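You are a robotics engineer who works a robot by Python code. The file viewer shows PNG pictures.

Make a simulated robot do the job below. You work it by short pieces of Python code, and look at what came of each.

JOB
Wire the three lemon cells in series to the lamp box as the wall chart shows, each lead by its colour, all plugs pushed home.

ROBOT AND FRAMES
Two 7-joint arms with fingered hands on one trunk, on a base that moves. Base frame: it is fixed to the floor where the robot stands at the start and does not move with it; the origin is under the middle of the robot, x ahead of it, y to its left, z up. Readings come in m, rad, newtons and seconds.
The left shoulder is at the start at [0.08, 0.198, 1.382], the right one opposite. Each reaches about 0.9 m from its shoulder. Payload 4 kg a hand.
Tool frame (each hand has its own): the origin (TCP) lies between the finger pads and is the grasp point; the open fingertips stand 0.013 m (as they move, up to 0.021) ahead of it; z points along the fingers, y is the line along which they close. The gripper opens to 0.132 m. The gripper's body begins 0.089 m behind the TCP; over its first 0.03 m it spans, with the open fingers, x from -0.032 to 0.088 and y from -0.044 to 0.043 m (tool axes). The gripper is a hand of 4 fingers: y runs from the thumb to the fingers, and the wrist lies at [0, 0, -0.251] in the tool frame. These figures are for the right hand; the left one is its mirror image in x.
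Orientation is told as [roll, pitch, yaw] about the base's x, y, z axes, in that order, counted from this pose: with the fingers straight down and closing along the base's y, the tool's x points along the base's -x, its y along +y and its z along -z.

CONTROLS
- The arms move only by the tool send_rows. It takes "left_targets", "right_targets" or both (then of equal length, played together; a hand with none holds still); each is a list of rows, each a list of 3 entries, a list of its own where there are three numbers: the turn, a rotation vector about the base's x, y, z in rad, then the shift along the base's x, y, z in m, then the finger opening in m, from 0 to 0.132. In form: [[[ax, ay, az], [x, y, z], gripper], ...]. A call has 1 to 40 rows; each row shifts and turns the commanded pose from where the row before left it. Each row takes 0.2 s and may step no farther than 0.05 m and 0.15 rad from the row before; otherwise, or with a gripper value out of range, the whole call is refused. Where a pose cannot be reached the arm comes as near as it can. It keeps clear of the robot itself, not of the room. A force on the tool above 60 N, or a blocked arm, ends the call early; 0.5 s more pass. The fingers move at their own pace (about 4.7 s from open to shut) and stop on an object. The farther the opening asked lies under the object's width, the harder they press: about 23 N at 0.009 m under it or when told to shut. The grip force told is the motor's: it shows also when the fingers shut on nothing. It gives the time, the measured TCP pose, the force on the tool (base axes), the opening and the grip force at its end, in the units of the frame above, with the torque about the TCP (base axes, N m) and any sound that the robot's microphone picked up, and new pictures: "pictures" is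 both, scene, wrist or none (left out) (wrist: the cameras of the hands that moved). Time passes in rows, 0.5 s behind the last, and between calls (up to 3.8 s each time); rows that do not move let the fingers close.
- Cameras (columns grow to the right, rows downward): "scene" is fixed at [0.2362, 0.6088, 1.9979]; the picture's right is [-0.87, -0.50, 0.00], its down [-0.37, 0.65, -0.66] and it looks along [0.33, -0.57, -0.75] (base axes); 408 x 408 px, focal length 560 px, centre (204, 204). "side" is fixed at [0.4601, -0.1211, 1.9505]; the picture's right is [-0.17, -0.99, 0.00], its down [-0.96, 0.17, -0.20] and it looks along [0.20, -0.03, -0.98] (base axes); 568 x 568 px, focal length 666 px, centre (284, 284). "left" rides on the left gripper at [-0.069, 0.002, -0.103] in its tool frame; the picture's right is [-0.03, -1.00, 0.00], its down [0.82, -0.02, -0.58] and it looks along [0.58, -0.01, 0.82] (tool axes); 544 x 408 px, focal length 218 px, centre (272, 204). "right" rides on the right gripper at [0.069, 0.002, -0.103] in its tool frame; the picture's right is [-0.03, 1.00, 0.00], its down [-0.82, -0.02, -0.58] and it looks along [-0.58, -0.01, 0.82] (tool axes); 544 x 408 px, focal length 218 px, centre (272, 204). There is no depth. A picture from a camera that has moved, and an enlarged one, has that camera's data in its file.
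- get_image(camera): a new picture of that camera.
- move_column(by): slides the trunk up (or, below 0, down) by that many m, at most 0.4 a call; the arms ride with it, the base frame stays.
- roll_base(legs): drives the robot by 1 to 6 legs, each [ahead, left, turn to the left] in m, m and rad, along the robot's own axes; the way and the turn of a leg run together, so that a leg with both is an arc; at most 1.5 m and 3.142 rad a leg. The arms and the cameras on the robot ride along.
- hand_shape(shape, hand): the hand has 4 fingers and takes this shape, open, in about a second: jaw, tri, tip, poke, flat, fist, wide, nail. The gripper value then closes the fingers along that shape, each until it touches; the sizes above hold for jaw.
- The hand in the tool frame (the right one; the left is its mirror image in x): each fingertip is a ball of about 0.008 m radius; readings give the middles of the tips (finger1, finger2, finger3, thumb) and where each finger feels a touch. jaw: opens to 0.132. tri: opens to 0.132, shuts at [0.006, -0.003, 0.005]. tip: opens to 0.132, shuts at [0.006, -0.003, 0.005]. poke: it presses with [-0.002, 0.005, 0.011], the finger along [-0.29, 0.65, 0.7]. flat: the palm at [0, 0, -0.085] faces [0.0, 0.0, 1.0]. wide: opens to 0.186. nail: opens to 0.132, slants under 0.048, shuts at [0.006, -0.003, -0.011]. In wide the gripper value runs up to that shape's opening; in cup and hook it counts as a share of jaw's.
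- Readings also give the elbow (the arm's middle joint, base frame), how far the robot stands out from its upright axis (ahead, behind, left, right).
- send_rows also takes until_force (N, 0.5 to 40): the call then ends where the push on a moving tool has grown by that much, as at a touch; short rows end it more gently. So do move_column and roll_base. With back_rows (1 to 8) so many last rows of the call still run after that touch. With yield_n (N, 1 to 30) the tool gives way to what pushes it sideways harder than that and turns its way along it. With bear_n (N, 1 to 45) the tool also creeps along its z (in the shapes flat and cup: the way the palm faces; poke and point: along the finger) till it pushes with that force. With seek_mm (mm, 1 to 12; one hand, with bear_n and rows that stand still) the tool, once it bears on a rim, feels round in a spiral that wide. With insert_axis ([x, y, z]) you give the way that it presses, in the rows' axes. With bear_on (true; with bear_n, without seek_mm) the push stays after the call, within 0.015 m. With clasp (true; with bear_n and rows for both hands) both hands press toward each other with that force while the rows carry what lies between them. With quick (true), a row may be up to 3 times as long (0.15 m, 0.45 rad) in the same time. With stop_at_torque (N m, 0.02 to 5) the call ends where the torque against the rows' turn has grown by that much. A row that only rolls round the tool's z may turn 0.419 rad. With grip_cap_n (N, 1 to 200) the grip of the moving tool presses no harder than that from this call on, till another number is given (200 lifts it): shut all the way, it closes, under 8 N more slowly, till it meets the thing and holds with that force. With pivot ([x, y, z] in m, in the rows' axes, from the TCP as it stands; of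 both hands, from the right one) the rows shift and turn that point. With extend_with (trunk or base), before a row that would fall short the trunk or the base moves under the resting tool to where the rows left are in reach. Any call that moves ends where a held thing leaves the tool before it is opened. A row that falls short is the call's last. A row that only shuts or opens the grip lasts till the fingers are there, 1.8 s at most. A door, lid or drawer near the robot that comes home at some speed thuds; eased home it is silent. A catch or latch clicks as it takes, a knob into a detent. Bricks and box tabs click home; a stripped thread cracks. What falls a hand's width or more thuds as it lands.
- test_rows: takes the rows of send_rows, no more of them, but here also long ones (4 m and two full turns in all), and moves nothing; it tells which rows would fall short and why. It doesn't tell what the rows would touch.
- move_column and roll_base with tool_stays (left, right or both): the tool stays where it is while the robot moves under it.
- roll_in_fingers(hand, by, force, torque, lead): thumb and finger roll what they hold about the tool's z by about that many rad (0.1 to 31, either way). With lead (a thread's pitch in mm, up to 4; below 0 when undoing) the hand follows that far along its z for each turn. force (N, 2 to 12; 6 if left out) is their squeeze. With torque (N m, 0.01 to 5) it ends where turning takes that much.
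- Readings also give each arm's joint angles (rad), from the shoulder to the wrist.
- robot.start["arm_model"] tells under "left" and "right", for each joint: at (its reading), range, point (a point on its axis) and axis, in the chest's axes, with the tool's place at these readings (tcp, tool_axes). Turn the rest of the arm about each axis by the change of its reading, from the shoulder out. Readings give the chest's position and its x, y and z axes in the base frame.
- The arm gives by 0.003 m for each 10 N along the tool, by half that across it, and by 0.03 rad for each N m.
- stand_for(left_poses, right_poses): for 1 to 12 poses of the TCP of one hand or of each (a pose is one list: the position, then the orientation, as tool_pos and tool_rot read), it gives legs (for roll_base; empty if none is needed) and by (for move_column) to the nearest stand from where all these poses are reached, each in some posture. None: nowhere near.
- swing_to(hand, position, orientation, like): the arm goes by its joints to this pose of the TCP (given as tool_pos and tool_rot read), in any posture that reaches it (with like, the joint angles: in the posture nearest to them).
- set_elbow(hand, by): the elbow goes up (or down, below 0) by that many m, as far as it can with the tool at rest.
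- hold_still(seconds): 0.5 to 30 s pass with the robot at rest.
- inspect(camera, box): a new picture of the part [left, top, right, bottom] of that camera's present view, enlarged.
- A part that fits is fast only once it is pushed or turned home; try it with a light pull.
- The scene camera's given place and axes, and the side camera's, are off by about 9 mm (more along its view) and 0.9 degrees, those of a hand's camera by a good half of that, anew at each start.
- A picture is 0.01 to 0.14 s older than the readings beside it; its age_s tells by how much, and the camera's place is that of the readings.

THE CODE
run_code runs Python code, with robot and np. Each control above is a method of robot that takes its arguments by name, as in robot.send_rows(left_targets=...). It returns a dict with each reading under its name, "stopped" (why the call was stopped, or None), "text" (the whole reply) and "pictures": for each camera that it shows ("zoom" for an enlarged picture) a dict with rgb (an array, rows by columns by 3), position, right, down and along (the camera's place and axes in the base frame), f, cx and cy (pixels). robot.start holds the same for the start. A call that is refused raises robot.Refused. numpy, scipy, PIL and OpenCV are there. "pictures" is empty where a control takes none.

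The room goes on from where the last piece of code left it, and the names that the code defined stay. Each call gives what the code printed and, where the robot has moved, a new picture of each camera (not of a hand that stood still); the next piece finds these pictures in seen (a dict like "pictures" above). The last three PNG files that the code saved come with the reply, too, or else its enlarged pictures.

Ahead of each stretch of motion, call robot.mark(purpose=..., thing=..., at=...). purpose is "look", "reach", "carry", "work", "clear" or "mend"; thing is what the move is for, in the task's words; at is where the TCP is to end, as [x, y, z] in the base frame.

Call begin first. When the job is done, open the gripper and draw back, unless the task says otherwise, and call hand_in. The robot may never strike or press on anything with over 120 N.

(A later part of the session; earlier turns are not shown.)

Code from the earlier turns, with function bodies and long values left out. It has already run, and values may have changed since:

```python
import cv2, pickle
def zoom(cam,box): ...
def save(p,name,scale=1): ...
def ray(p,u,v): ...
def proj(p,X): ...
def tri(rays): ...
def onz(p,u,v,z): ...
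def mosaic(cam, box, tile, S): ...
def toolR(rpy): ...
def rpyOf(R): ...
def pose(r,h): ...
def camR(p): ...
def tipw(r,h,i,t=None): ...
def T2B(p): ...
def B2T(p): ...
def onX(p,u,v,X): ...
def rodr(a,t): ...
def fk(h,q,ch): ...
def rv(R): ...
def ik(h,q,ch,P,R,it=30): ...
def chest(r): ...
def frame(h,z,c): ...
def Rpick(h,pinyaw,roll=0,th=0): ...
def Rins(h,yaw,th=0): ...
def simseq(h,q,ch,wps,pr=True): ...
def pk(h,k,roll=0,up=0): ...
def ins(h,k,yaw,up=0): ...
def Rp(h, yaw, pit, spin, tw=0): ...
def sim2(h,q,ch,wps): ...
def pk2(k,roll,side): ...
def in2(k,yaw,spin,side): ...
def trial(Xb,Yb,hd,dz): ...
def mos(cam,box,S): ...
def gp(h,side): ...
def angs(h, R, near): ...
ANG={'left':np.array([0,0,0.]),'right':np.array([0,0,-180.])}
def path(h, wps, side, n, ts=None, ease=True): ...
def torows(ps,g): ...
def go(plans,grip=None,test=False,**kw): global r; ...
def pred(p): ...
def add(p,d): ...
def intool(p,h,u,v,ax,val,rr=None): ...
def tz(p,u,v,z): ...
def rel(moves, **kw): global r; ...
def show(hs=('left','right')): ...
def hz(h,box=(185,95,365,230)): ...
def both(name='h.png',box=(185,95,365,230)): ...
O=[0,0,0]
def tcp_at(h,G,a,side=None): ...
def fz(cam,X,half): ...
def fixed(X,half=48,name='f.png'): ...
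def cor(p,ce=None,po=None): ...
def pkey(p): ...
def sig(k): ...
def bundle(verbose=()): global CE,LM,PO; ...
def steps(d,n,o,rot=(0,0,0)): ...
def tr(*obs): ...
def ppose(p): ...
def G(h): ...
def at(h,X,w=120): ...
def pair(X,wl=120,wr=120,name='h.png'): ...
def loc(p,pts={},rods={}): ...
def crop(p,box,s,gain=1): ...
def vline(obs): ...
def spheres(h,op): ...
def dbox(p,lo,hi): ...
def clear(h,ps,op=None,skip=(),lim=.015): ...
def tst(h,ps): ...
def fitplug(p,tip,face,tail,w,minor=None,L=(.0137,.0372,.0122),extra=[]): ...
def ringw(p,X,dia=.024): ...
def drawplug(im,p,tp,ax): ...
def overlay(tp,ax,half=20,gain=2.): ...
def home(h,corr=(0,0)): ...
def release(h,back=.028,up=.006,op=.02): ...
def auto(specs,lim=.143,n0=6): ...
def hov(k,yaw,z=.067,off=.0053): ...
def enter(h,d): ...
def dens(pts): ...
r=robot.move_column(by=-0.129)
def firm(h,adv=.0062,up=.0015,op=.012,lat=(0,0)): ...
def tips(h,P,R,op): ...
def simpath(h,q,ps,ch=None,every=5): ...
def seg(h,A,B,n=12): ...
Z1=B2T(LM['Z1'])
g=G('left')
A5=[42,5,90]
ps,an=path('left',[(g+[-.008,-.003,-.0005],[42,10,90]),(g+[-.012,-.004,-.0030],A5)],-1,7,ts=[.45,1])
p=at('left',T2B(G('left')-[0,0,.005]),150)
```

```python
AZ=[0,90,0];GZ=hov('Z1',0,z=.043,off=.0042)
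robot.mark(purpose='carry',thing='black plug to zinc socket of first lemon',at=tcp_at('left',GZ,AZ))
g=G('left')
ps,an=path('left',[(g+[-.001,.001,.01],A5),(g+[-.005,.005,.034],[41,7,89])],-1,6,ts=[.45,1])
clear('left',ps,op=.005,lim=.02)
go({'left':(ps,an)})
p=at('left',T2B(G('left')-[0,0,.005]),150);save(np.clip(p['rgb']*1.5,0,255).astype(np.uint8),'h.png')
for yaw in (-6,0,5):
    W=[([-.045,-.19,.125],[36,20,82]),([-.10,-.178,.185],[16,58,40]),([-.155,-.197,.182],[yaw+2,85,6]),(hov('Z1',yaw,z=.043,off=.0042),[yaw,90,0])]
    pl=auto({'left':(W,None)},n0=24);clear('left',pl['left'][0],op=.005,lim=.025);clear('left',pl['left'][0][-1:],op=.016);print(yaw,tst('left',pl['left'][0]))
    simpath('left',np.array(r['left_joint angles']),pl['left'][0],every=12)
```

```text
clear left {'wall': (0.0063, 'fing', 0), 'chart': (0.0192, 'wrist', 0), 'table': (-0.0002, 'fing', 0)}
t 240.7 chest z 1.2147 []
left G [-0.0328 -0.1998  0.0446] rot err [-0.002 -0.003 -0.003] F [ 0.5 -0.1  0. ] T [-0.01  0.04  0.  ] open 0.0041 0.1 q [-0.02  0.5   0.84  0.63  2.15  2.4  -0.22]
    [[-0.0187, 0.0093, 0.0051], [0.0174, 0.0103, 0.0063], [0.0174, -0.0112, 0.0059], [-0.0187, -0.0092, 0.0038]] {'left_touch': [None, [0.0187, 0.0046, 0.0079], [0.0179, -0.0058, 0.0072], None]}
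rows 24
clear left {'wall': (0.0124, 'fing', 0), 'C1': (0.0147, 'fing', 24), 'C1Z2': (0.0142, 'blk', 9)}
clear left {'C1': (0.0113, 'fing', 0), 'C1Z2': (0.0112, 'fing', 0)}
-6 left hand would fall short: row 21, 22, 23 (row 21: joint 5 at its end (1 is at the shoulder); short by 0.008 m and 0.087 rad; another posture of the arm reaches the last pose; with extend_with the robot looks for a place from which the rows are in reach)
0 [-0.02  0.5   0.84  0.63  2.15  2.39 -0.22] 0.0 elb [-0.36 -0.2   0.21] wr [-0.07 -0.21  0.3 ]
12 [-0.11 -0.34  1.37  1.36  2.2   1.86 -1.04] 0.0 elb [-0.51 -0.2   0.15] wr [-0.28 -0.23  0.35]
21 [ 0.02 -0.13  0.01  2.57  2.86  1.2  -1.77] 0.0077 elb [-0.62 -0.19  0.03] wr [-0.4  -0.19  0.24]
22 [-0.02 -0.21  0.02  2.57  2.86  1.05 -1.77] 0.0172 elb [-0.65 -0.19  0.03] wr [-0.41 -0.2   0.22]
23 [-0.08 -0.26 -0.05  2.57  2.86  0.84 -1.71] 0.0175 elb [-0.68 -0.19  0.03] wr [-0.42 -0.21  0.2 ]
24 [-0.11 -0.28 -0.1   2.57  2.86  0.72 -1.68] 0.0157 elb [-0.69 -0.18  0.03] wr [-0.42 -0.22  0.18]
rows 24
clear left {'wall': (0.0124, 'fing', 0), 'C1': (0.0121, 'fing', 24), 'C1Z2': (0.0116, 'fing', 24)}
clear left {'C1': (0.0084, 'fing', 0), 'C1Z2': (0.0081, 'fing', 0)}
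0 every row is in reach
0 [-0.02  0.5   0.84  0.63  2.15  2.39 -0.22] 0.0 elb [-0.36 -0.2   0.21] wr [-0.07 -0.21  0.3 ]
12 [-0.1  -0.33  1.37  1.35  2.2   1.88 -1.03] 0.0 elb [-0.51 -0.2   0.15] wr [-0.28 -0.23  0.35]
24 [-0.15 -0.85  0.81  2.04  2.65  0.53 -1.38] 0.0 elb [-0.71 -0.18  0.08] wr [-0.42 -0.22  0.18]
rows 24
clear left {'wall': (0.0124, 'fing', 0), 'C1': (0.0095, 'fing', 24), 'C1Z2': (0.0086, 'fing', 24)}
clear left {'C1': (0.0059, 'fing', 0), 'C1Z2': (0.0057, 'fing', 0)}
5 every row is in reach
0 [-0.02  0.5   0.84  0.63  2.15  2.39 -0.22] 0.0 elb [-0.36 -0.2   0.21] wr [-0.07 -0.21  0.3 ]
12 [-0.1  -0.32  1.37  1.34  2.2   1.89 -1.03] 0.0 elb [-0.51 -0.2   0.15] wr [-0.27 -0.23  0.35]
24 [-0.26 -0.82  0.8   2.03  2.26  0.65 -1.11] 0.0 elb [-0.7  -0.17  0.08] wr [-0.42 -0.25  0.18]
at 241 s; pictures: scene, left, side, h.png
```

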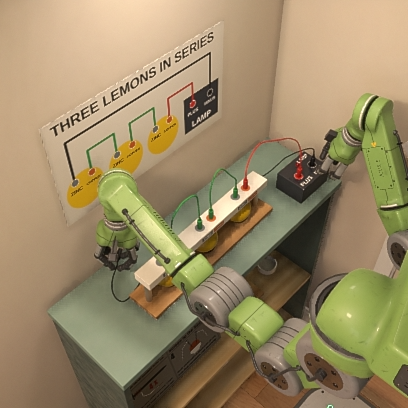

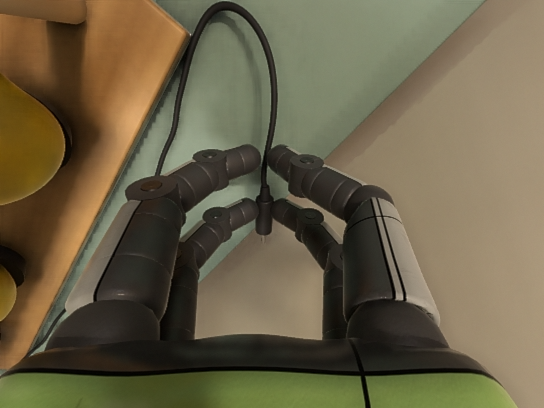

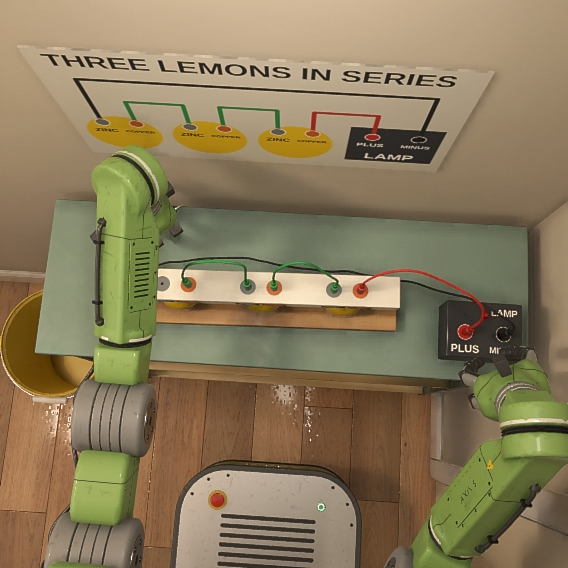

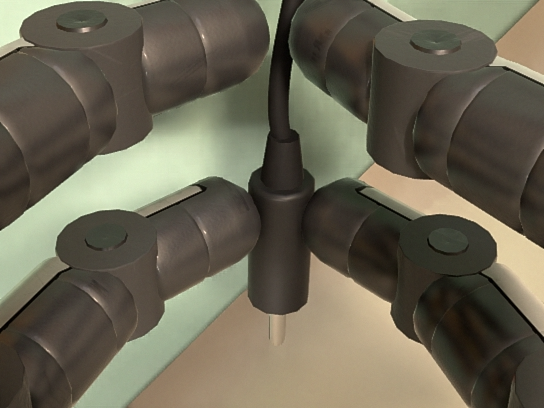

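```python
yaw=2
W=[([-.045,-.19,.125],[36,20,82]),([-.10,-.178,.185],[17,58,40]),([-.155,-.197,.182],[yaw+3,85,6]),(hov('Z1',yaw,z=.044,off=.0042),[yaw,90,0])]
pl=auto({'left':(W,None)},n0=28);clear('left',pl['left'][0],op=.005,lim=.025);t=tst('left',pl['left'][0]);print(t)
if 'every row' in t:
    go(pl)
    p=at('left',T2B(G('left')+[.004,0,-.012]),130);save(np.clip(p['rgb']*1.3,0,255).astype(np.uint8),'h.png')
    F=fixed(T2B(Z1+[0,0,.02]),30)
```

```text
rows 28
clear left {'wall': (0.0124, 'fing', 0), 'C1': (0.0112, 'fing', 28), 'C1Z2': (0.0103, 'fing', 28)}
every row is in reach
t 247.1 chest z 1.2146 []
left G [-0.1657 -0.2252  0.162 ] rot err [-0.002 -0.004 -0.004] F [-0.8 -0.6 -0.7] T [ 0.   -0.01 -0.02] open 0.0041 0.1 q [-0.2  -0.82  0.79  2.04  2.48  0.56 -1.25]
    [[-0.0187, 0.0093, 0.0051], [0.0183, 0.0098, 0.0048], [0.0177, -0.0099, 0.0058], [-0.0187, -0.0092, 0.0038]] {'left_touch': [None, [0.0186, 0.0058, 0.0085], [0.0179, -0.0051, 0.0082], None]}
at 247 s; pictures: scene, left, side, h.png, f.png
```

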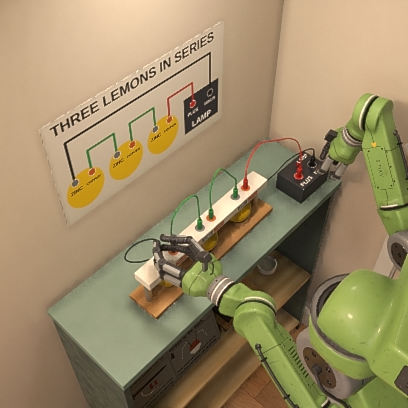

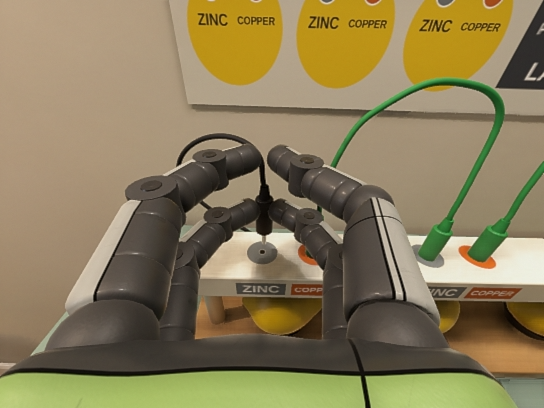

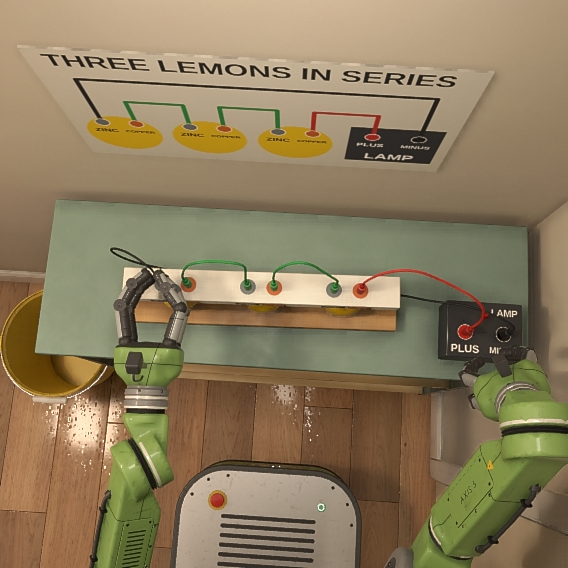

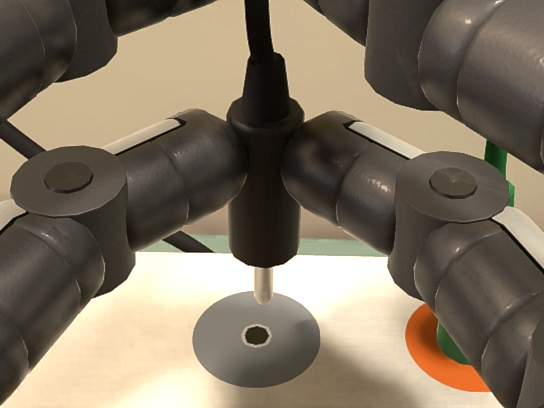

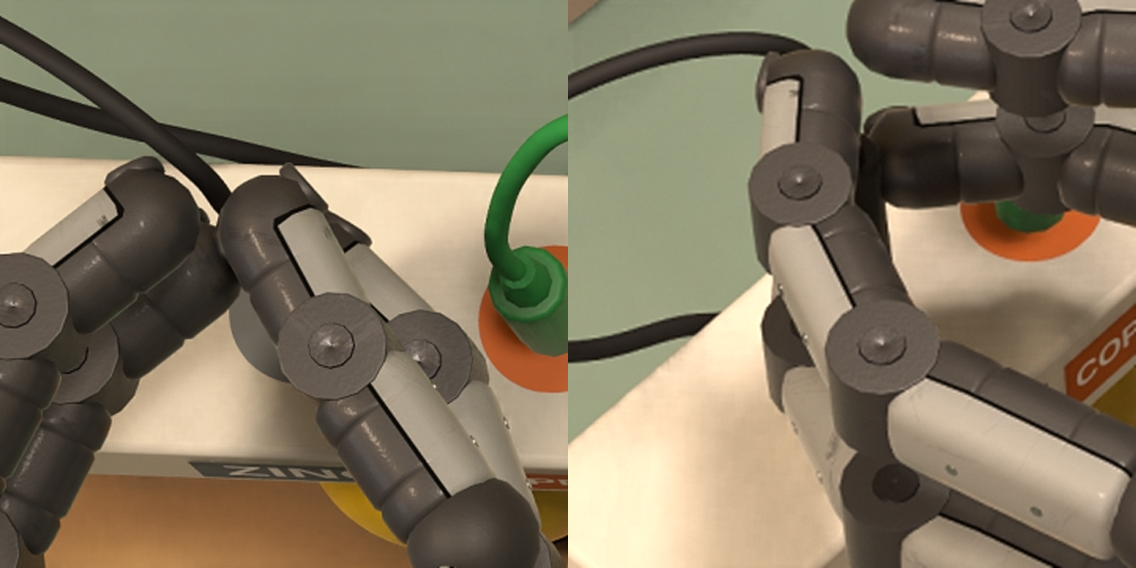

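```python
pm=mos('left',(232,176,296,272),6)
im=(np.clip((pm['rgb']/255.)**.6,0,1)*255).astype(np.uint8)
save(cv2.resize(im,None,fx=2,fy=2,interpolation=cv2.INTER_CUBIC),'h.png');print(im.shape)
tp,ax=fitplug(p,(263,304),(264,250),(266,59),71)
print(tz(p,256.5,335.5,Z1[2]),Z1)
```

```text
(576, 384, 3)
tip [-0.163  -0.2236  0.1278] face [-0.1628 -0.2237  0.1415] axis [ 0.013 -0.004  1.   ] res [ 0.1  1.1 -0.1 -1.2  0.   0.5  0.3]
[-0.16124424 -0.22228619  0.11804243] [-0.16160699 -0.22312194  0.11804243]
at 247 s; pictures: h.png
```

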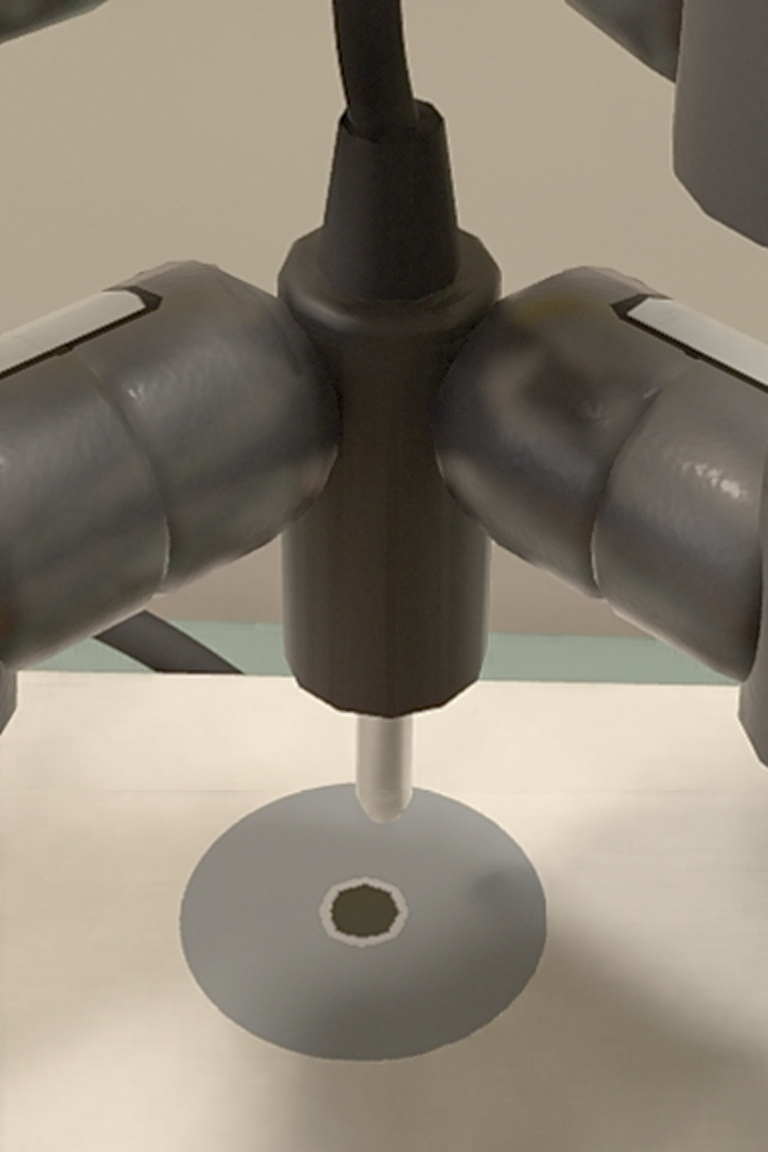

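```python
tp,ax=fitplug(pm,(192,410),(193,327),(195.5,59.5),101)
hc=tz(pm,182,456,Z1[2]);print(hc,ringw(pm,T2B(hc)),(181/2,547/2))
print(hc-tp,G('left'))
im2=im.copy();drawplug(im2,pm,tp,ax)
P,R=pose(r,'left');print([proj(cor(pm),P+R@np.array(t)).round(0)*2 for t in r['left_fingertips']])
save(cv2.resize(im2,None,fx=2,fy=2,interpolation=cv2.INTER_CUBIC),'h.png')
F=overlay(tp+Z1-hc,ax,half=16,gain=2.2)
```

```text
tip [-0.1614 -0.2236  0.1268] face [-0.1612 -0.2236  0.1405] axis [ 0.019 -0.002  1.   ] res [ 0.  -0.3 -0.   0.3  0.  -0.1 -0.1]
[-0.16133305 -0.22231969  0.11804243] (np.float64(89.8), np.float64(273.7)) (90.5, 273.5)
[ 9.46157810e-05  1.29372492e-03 -8.78499566e-03] [-0.16572022 -0.22523497  0.16202215]
[array([ 218., -218.]), array([232., 422.]), array([594., 408.]), array([ 620., -198.])]
at 247 s; pictures: h.png, f.png
```

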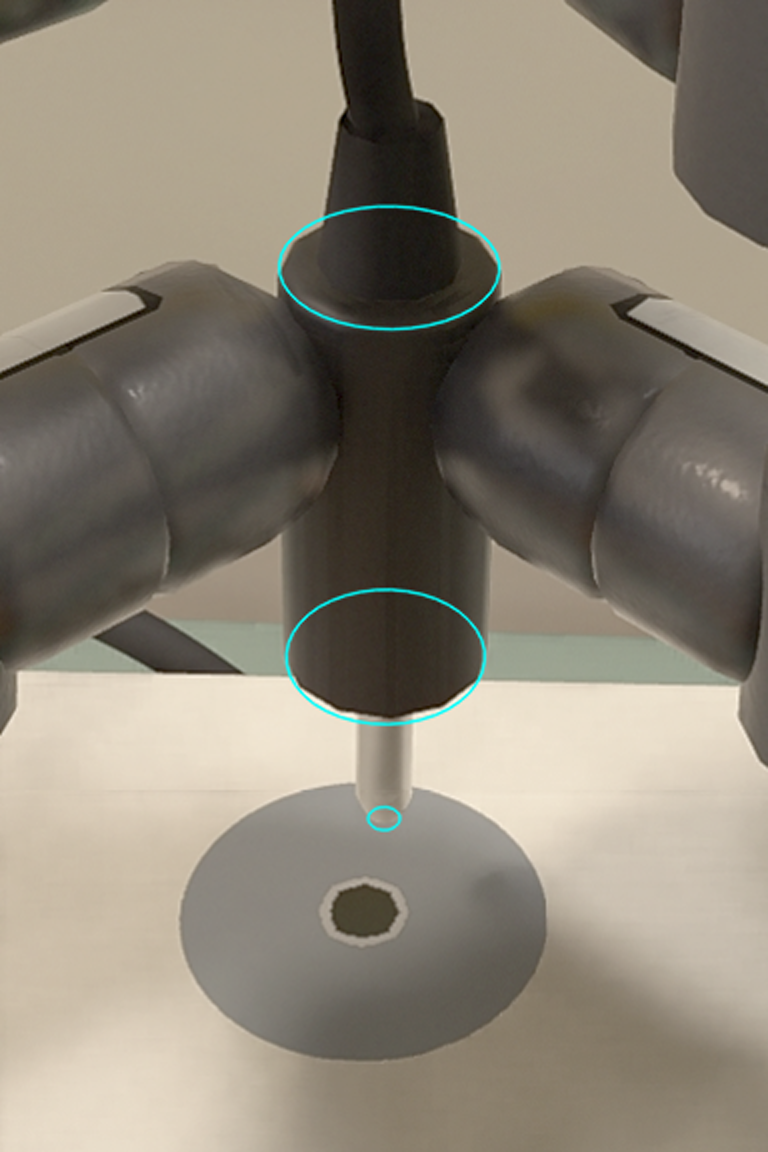

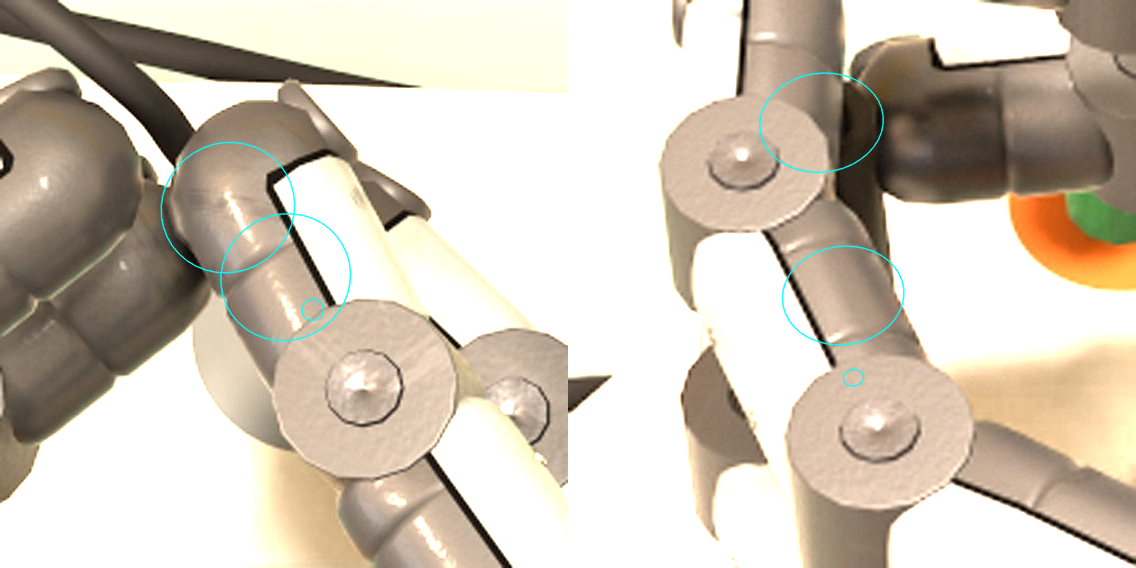

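```python
robot.mark(purpose='work',thing='black plug into zinc socket of first lemon',at=tcp_at('left',Z1+[0,0,.018],ANG['left']))
rel({'left':steps([-.0006,.0012,-.0066],3,.003)})
pm=mos('left',(232,176,296,272),6)
im=(np.clip((pm['rgb']/255.)**.6,0,1)*255).astype(np.uint8)
save(cv2.resize(im,None,fx=2,fy=2,interpolation=cv2.INTER_CUBIC),'h.png')
```

```text
t 248.1 chest z 1.2146 []
left G [-0.1669 -0.2222  0.1545] rot err [-0.001 -0.002  0.   ] F [-0.1 -0.1 -0.4] T [-0.03  0.01 -0.02] open 0.0041 0.0 q [-0.19 -0.82  0.77  2.04  2.48  0.54 -1.24]
    [[-0.0187, 0.0093, 0.0051], [0.0183, 0.0098, 0.0048], [0.0177, -0.0099, 0.0058], [-0.0187, -0.0092, 0.0038]] {'left_touch': [None, [0.019, 0.0057, 0.008], [0.0178, -0.005, 0.0085], None]}
at 248 s; pictures: scene, left, side, h.png
```

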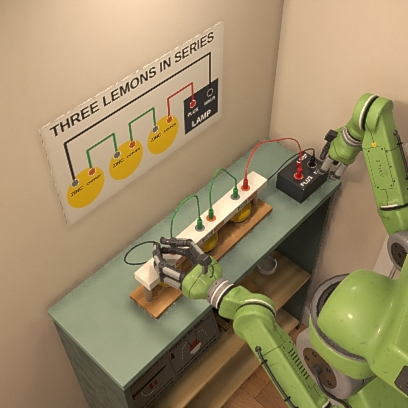

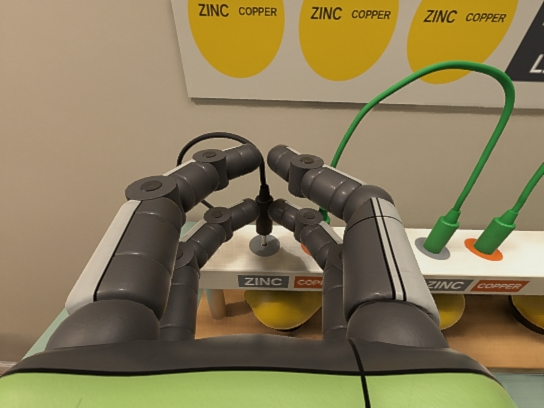

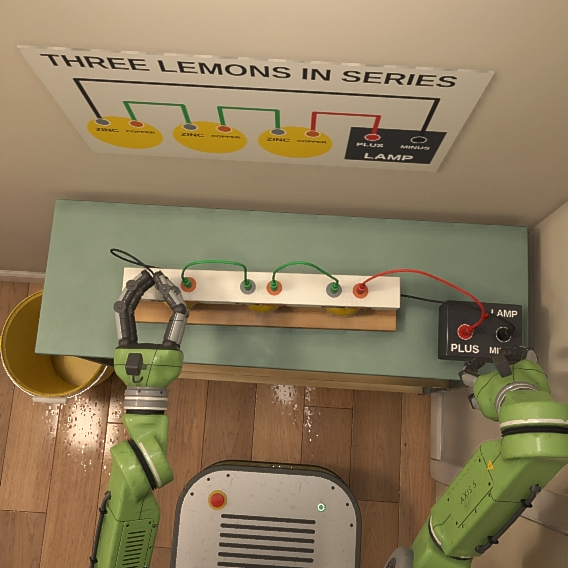

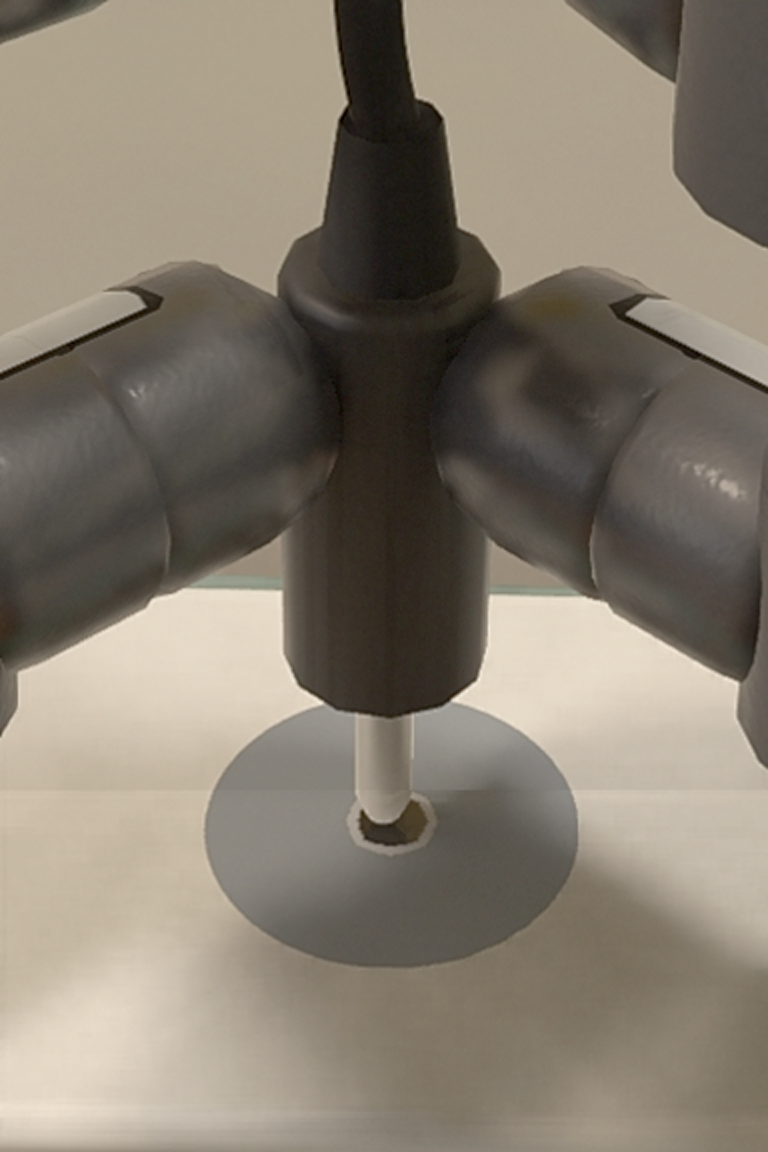

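```python
enter('left',np.array([.0006,-.0002,-.0005]))
pm=mos('left',(232,176,296,272),6)
im=(np.clip((pm['rgb']/255.)**.6,0,1)*255).astype(np.uint8)
save(cv2.resize(im,None,fx=2,fy=2,interpolation=cv2.INTER_CUBIC),'h.png')
```

```text
t 249.8 chest z 1.2146 []
left G [-0.1661 -0.2245  0.1491] rot err [-0.002 -0.006 -0.004] F [0.1 0.4 2.1] T [-0.03 -0.02  0.  ] open 0.0041 0.0 q [-0.19 -0.81  0.75  2.03  2.46  0.52 -1.2 ]
    [[-0.0187, 0.0093, 0.0051], [0.0183, 0.0098, 0.0048], [0.0177, -0.0099, 0.0058], [-0.0187, -0.0092, 0.0038]] {'left_touch': [None, [0.0189, 0.0055, 0.0073], [0.0183, -0.0043, 0.0074], None]}
at 250 s; pictures: scene, left, side, h.png
```

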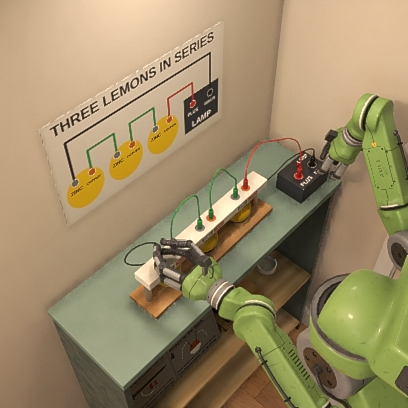

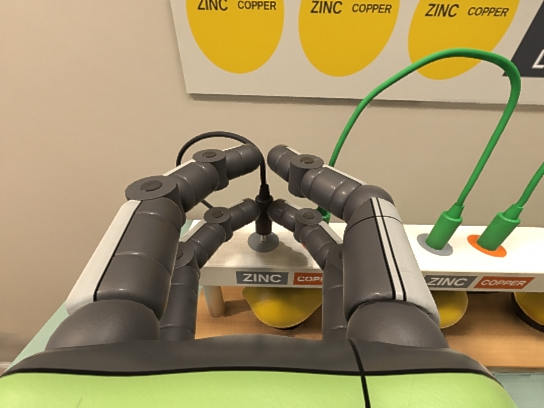

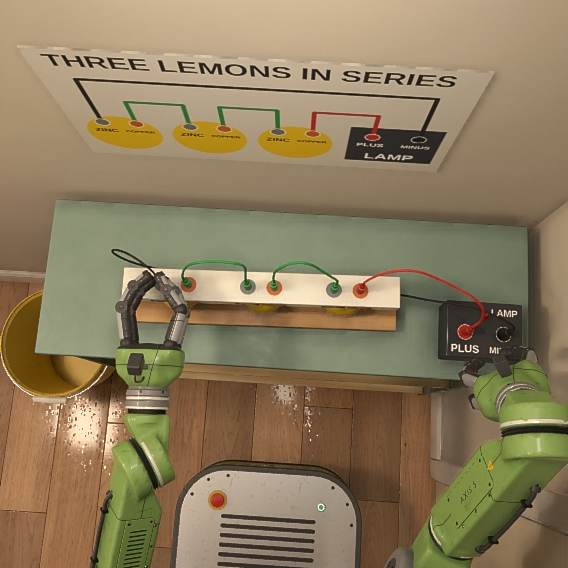

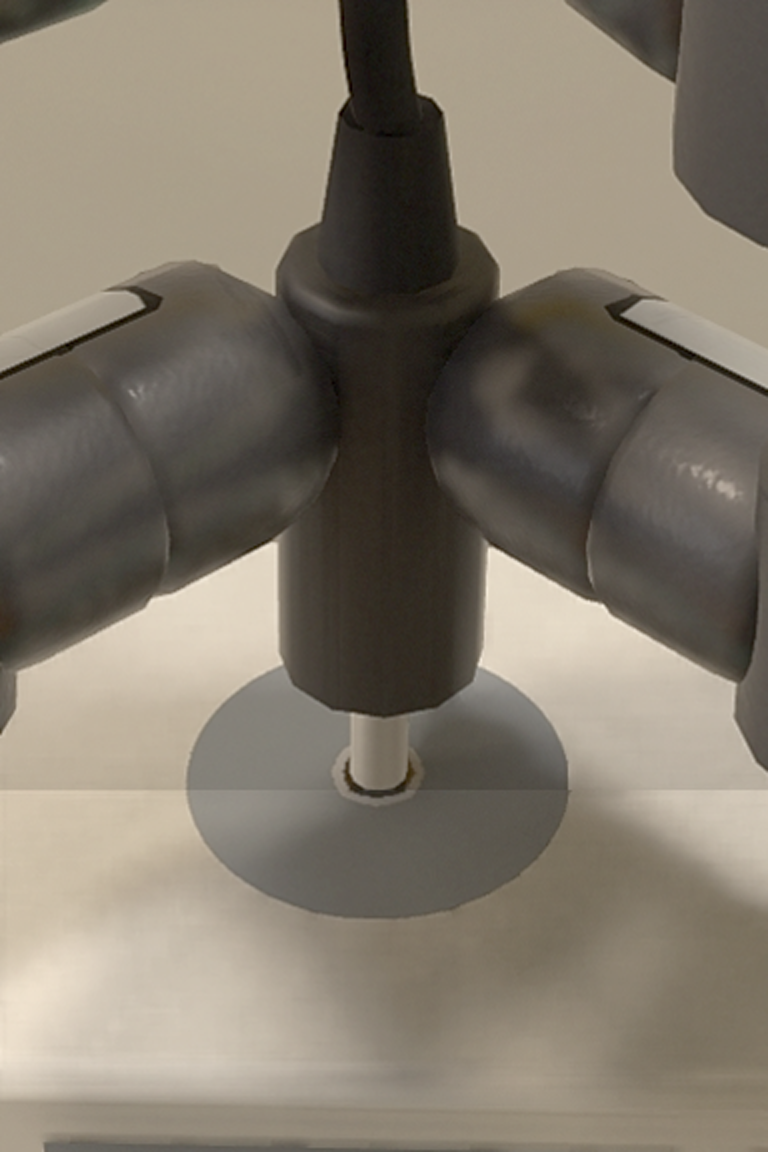

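```python
firm('left',adv=.0046,up=-.001,op=.011,lat=(0,.0003))
print(G('left')-Z1)
ok=r['left_gripper_force']>18 and r['left_fingertips'][1][1]-r['left_fingertips'][2][1]>.019
if ok: home('left',(0,0))
pm=mos('left',(232,176,296,272),6)
im=(np.clip((pm['rgb']/255.)**.6,0,1)*255).astype(np.uint8)
save(cv2.resize(im,None,fx=2,fy=2,interpolation=cv2.INTER_CUBIC),'h.png')
F=fixed(LM['aLED'],50)
```

```text
t 253.1 chest z 1.2146 []
left G [-0.1615 -0.2224  0.1467] rot err [-0.003 -0.005 -0.001] F [-1.6 -0.5  1.2] T [0.03 0.02 0.  ] open 0.0 8.3 q [-0.18 -0.8   0.76  2.01  2.48  0.52 -1.22]
    [[-0.0171, 0.0057, 0.0065], [0.0183, 0.0098, 0.0048], [0.0183, -0.0119, 0.0051], [-0.0183, -0.0051, 0.0062]] {'left_mean force': [-0.81, 0.03, 0.12], 'left_touch': [None, [0.019, 0.005, 0.0063], [0.0189, -0.0074, 0.007], None]}
[0.00014751 0.00074697 0.02868242]
at 253 s; pictures: scene, left, side, h.png, f.png
```

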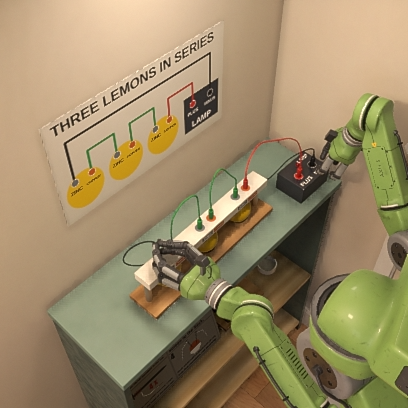

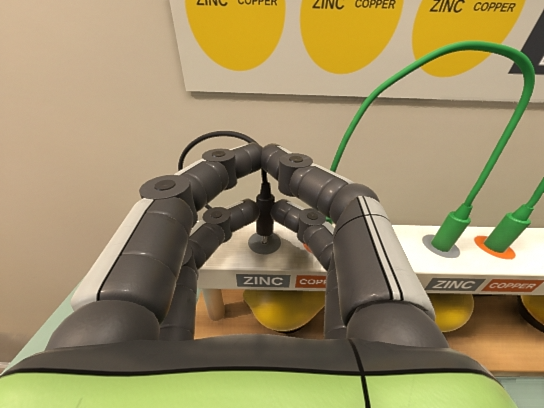

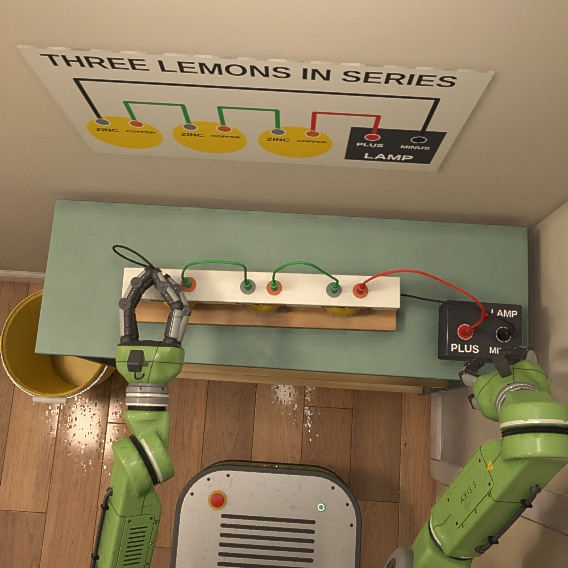

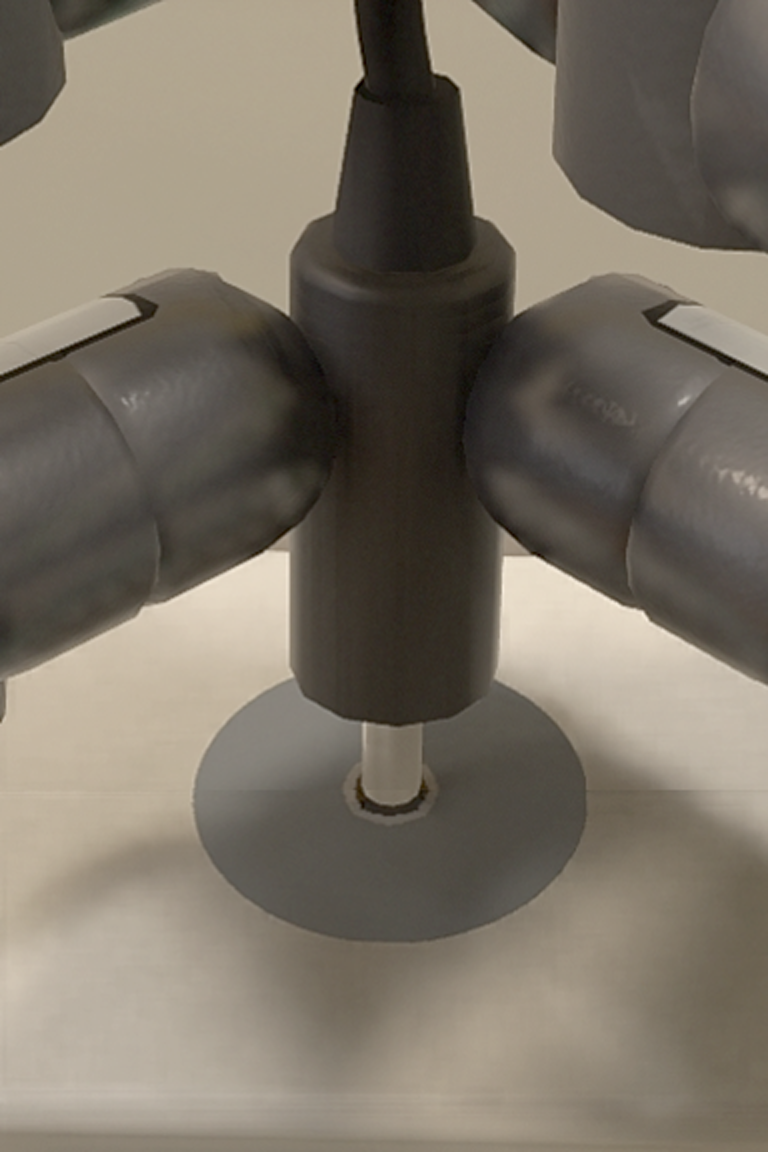

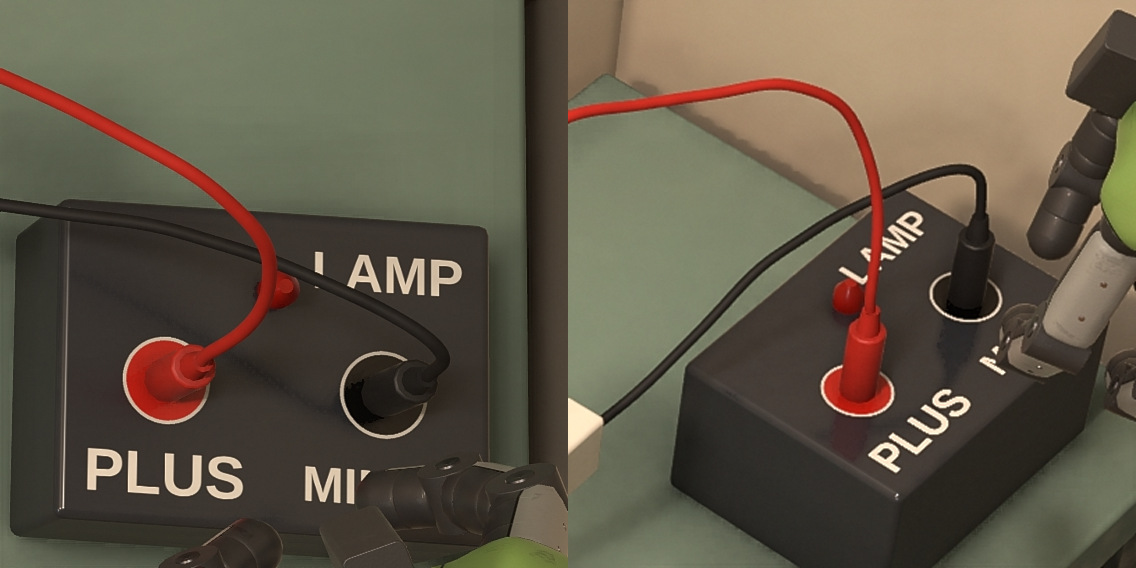

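```python
rel({'left':steps([.0004,0,-.0065],6,0)},until_force=9)
pm=mos('left',(232,176,296,272),6)
im=(np.clip((pm['rgb']/255.)**.6,0,1)*255).astype(np.uint8)
save(cv2.resize(im,None,fx=2,fy=2,interpolation=cv2.INTER_CUBIC),'h.png')
```

```text
t 254.7 chest z 1.215 []
left G [-0.1611 -0.2229  0.1423] rot err [-0.002 -0.008 -0.006] F [-2.2  0.5  4.7] T [0.01 0.01 0.04] open 0.0013 2.7 q [-0.18 -0.79  0.74  2.01  2.46  0.5  -1.19]
    [[-0.0181, 0.0052, 0.0056], [0.0188, 0.0111, 0.005], [0.0183, -0.0119, 0.0051], [-0.02, -0.0078, 0.0056]] {'left_touch': [None, [0.0191, 0.0051, 0.0069], [0.0187, -0.0063, 0.0067], None]}
at 255 s; pictures: scene, left, side, h.png
```

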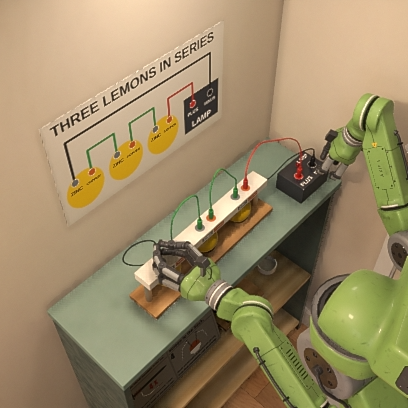

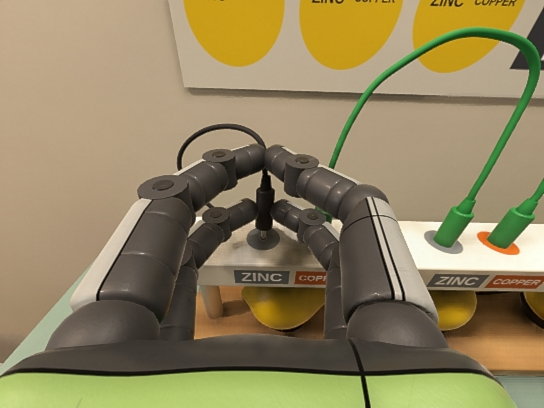

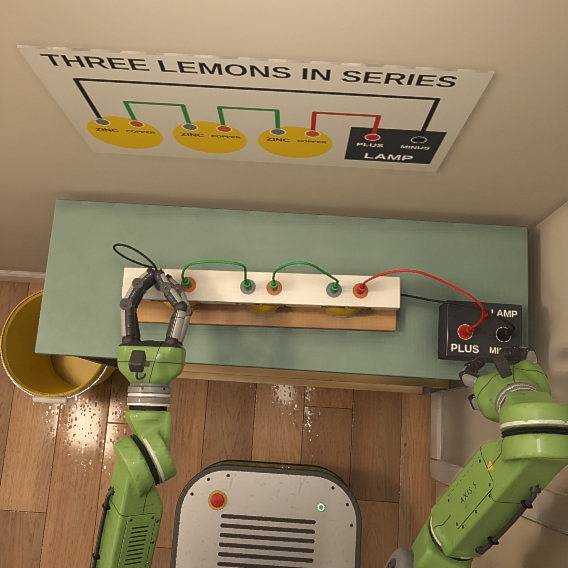

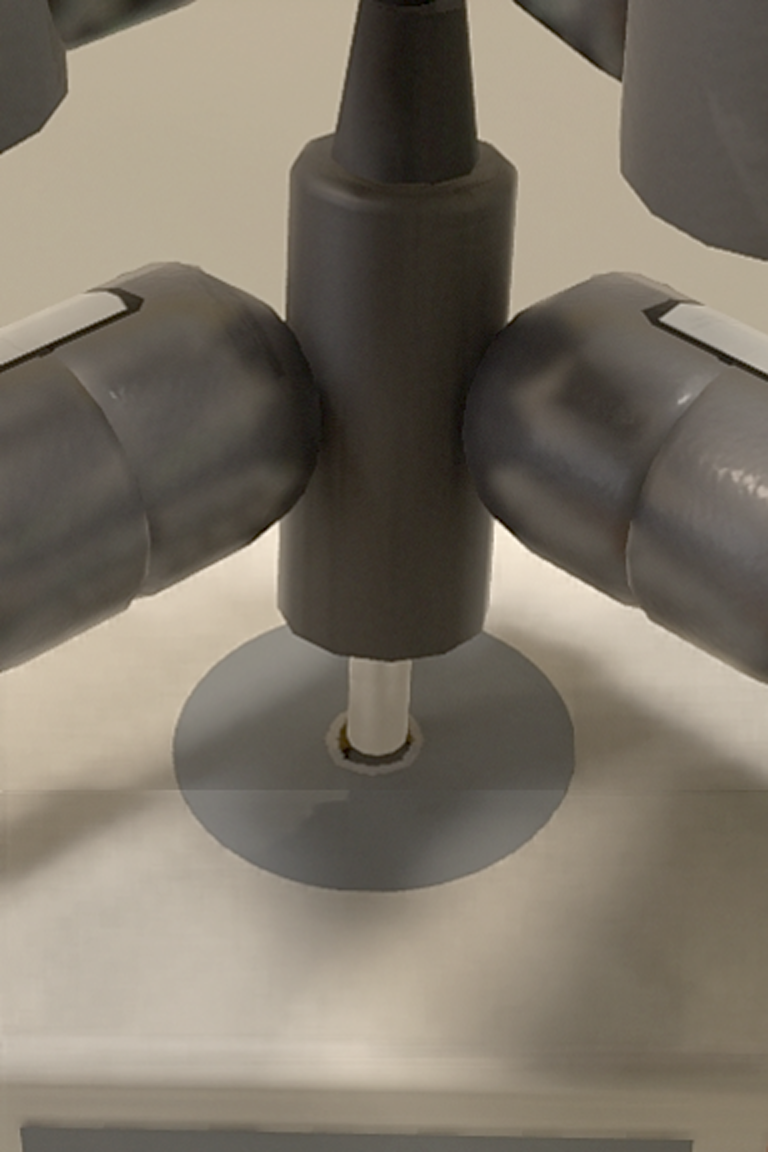

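```python
w=robot.get_image(camera='left');print({k:v for k,v in w.items() if k!='pictures'})
pm=mos('left',(222,140,306,266),5)
im=(np.clip((pm['rgb']/255.)**.6,0,1)*255).astype(np.uint8)
save(cv2.resize(im,None,fx=2,fy=2,interpolation=cv2.INTER_CUBIC),'h.png')
F=overlay(Z1+[0,0,-.004],np.array([0,0,1.]),half=20,gain=1.8)
```

```text
{'stopped': None, 'text': 'taken', 'taken': ''}
at 255 s; pictures: h.png, f.png
```

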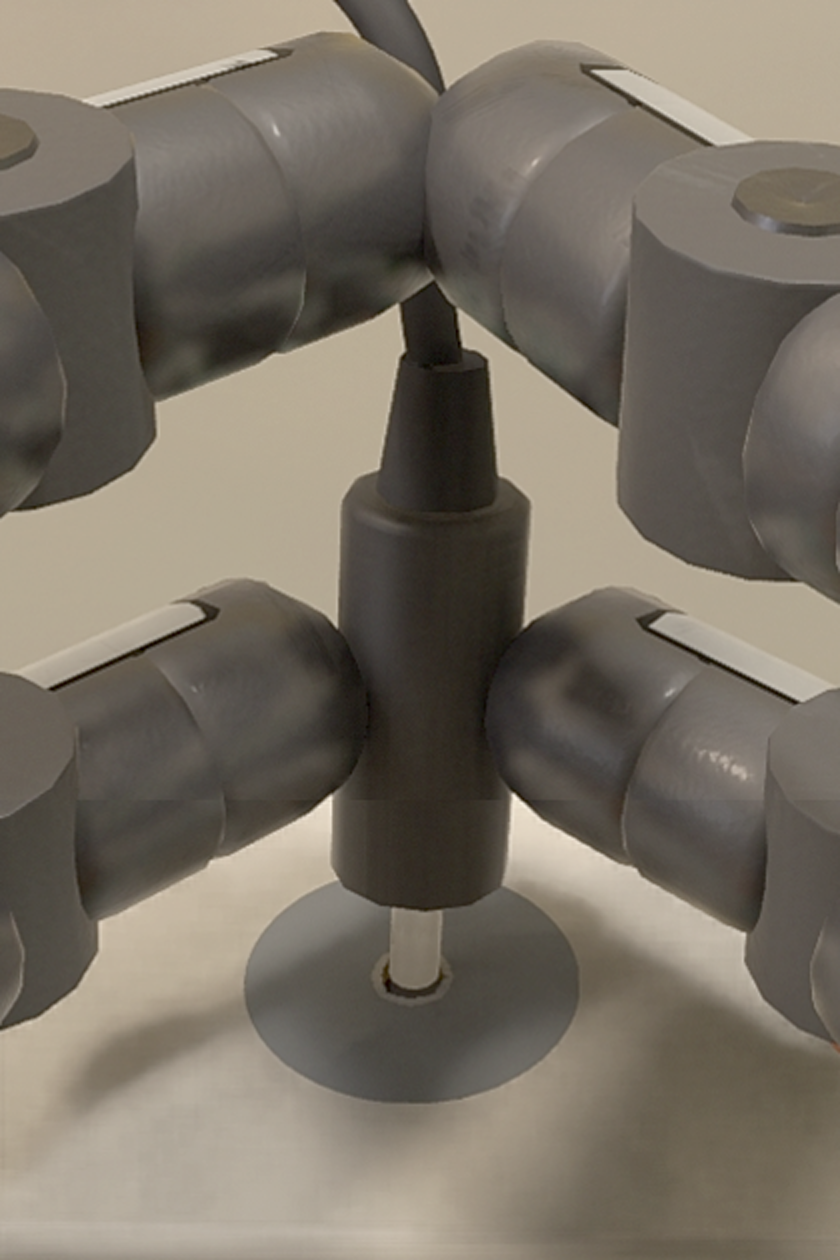

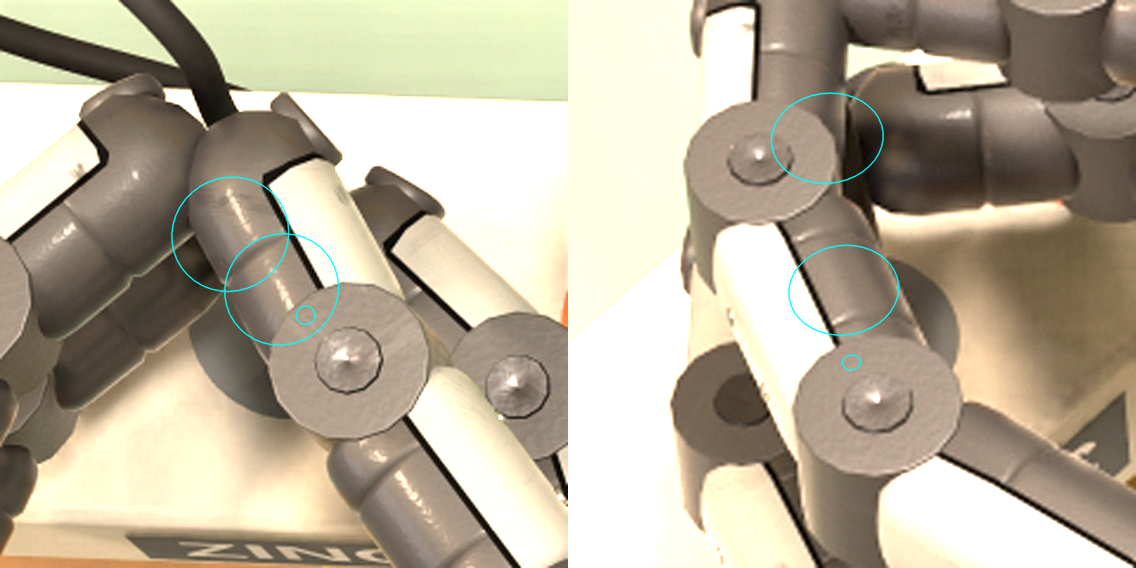

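```python
robot.mark(purpose='mend',thing='black plug cocked in zinc socket of first lemon',at=tcp_at('left',G('left')+[-.003,.001,0],ANG['left']))
rel({'left':steps([-.0032,.0008,.0012],3,0)+[(O,0)]*2})
def lookZ():
    global pm,F
    pm=mos('left',(222,140,306,266),5)
    im=(np.clip((pm['rgb']/255.)**.6,0,1)*255).astype(np.uint8)
    save(cv2.resize(im,None,fx=2,fy=2,interpolation=cv2.INTER_CUBIC),'h.png')
    F=overlay(Z1+[0,0,-.004],np.array([0,0,1.]),half=20,gain=1.8)
lookZ()
```

```text
t 255.9 chest z 1.2171 []
left G [-0.1631 -0.2229  0.1425] rot err [-0.002 -0.004 -0.004] F [-0.3 -0.7  2.2] T [-0.01 -0.01  0.  ] open 0.0036 2.2 q [-0.18 -0.8   0.74  2.02  2.47  0.5  -1.19]
    [[-0.0178, 0.005, 0.0053], [0.0188, 0.0111, 0.005], [0.0183, -0.0119, 0.0051], [-0.0189, -0.0068, 0.0042]] {'left_mean force': [-0.49, 0.02, 2.03], 'left_touch': [None, [0.0192, 0.0046, 0.007], [0.0186, -0.0068, 0.0063], None]}
at 256 s; pictures: scene, left, side, h.png, f.png
```

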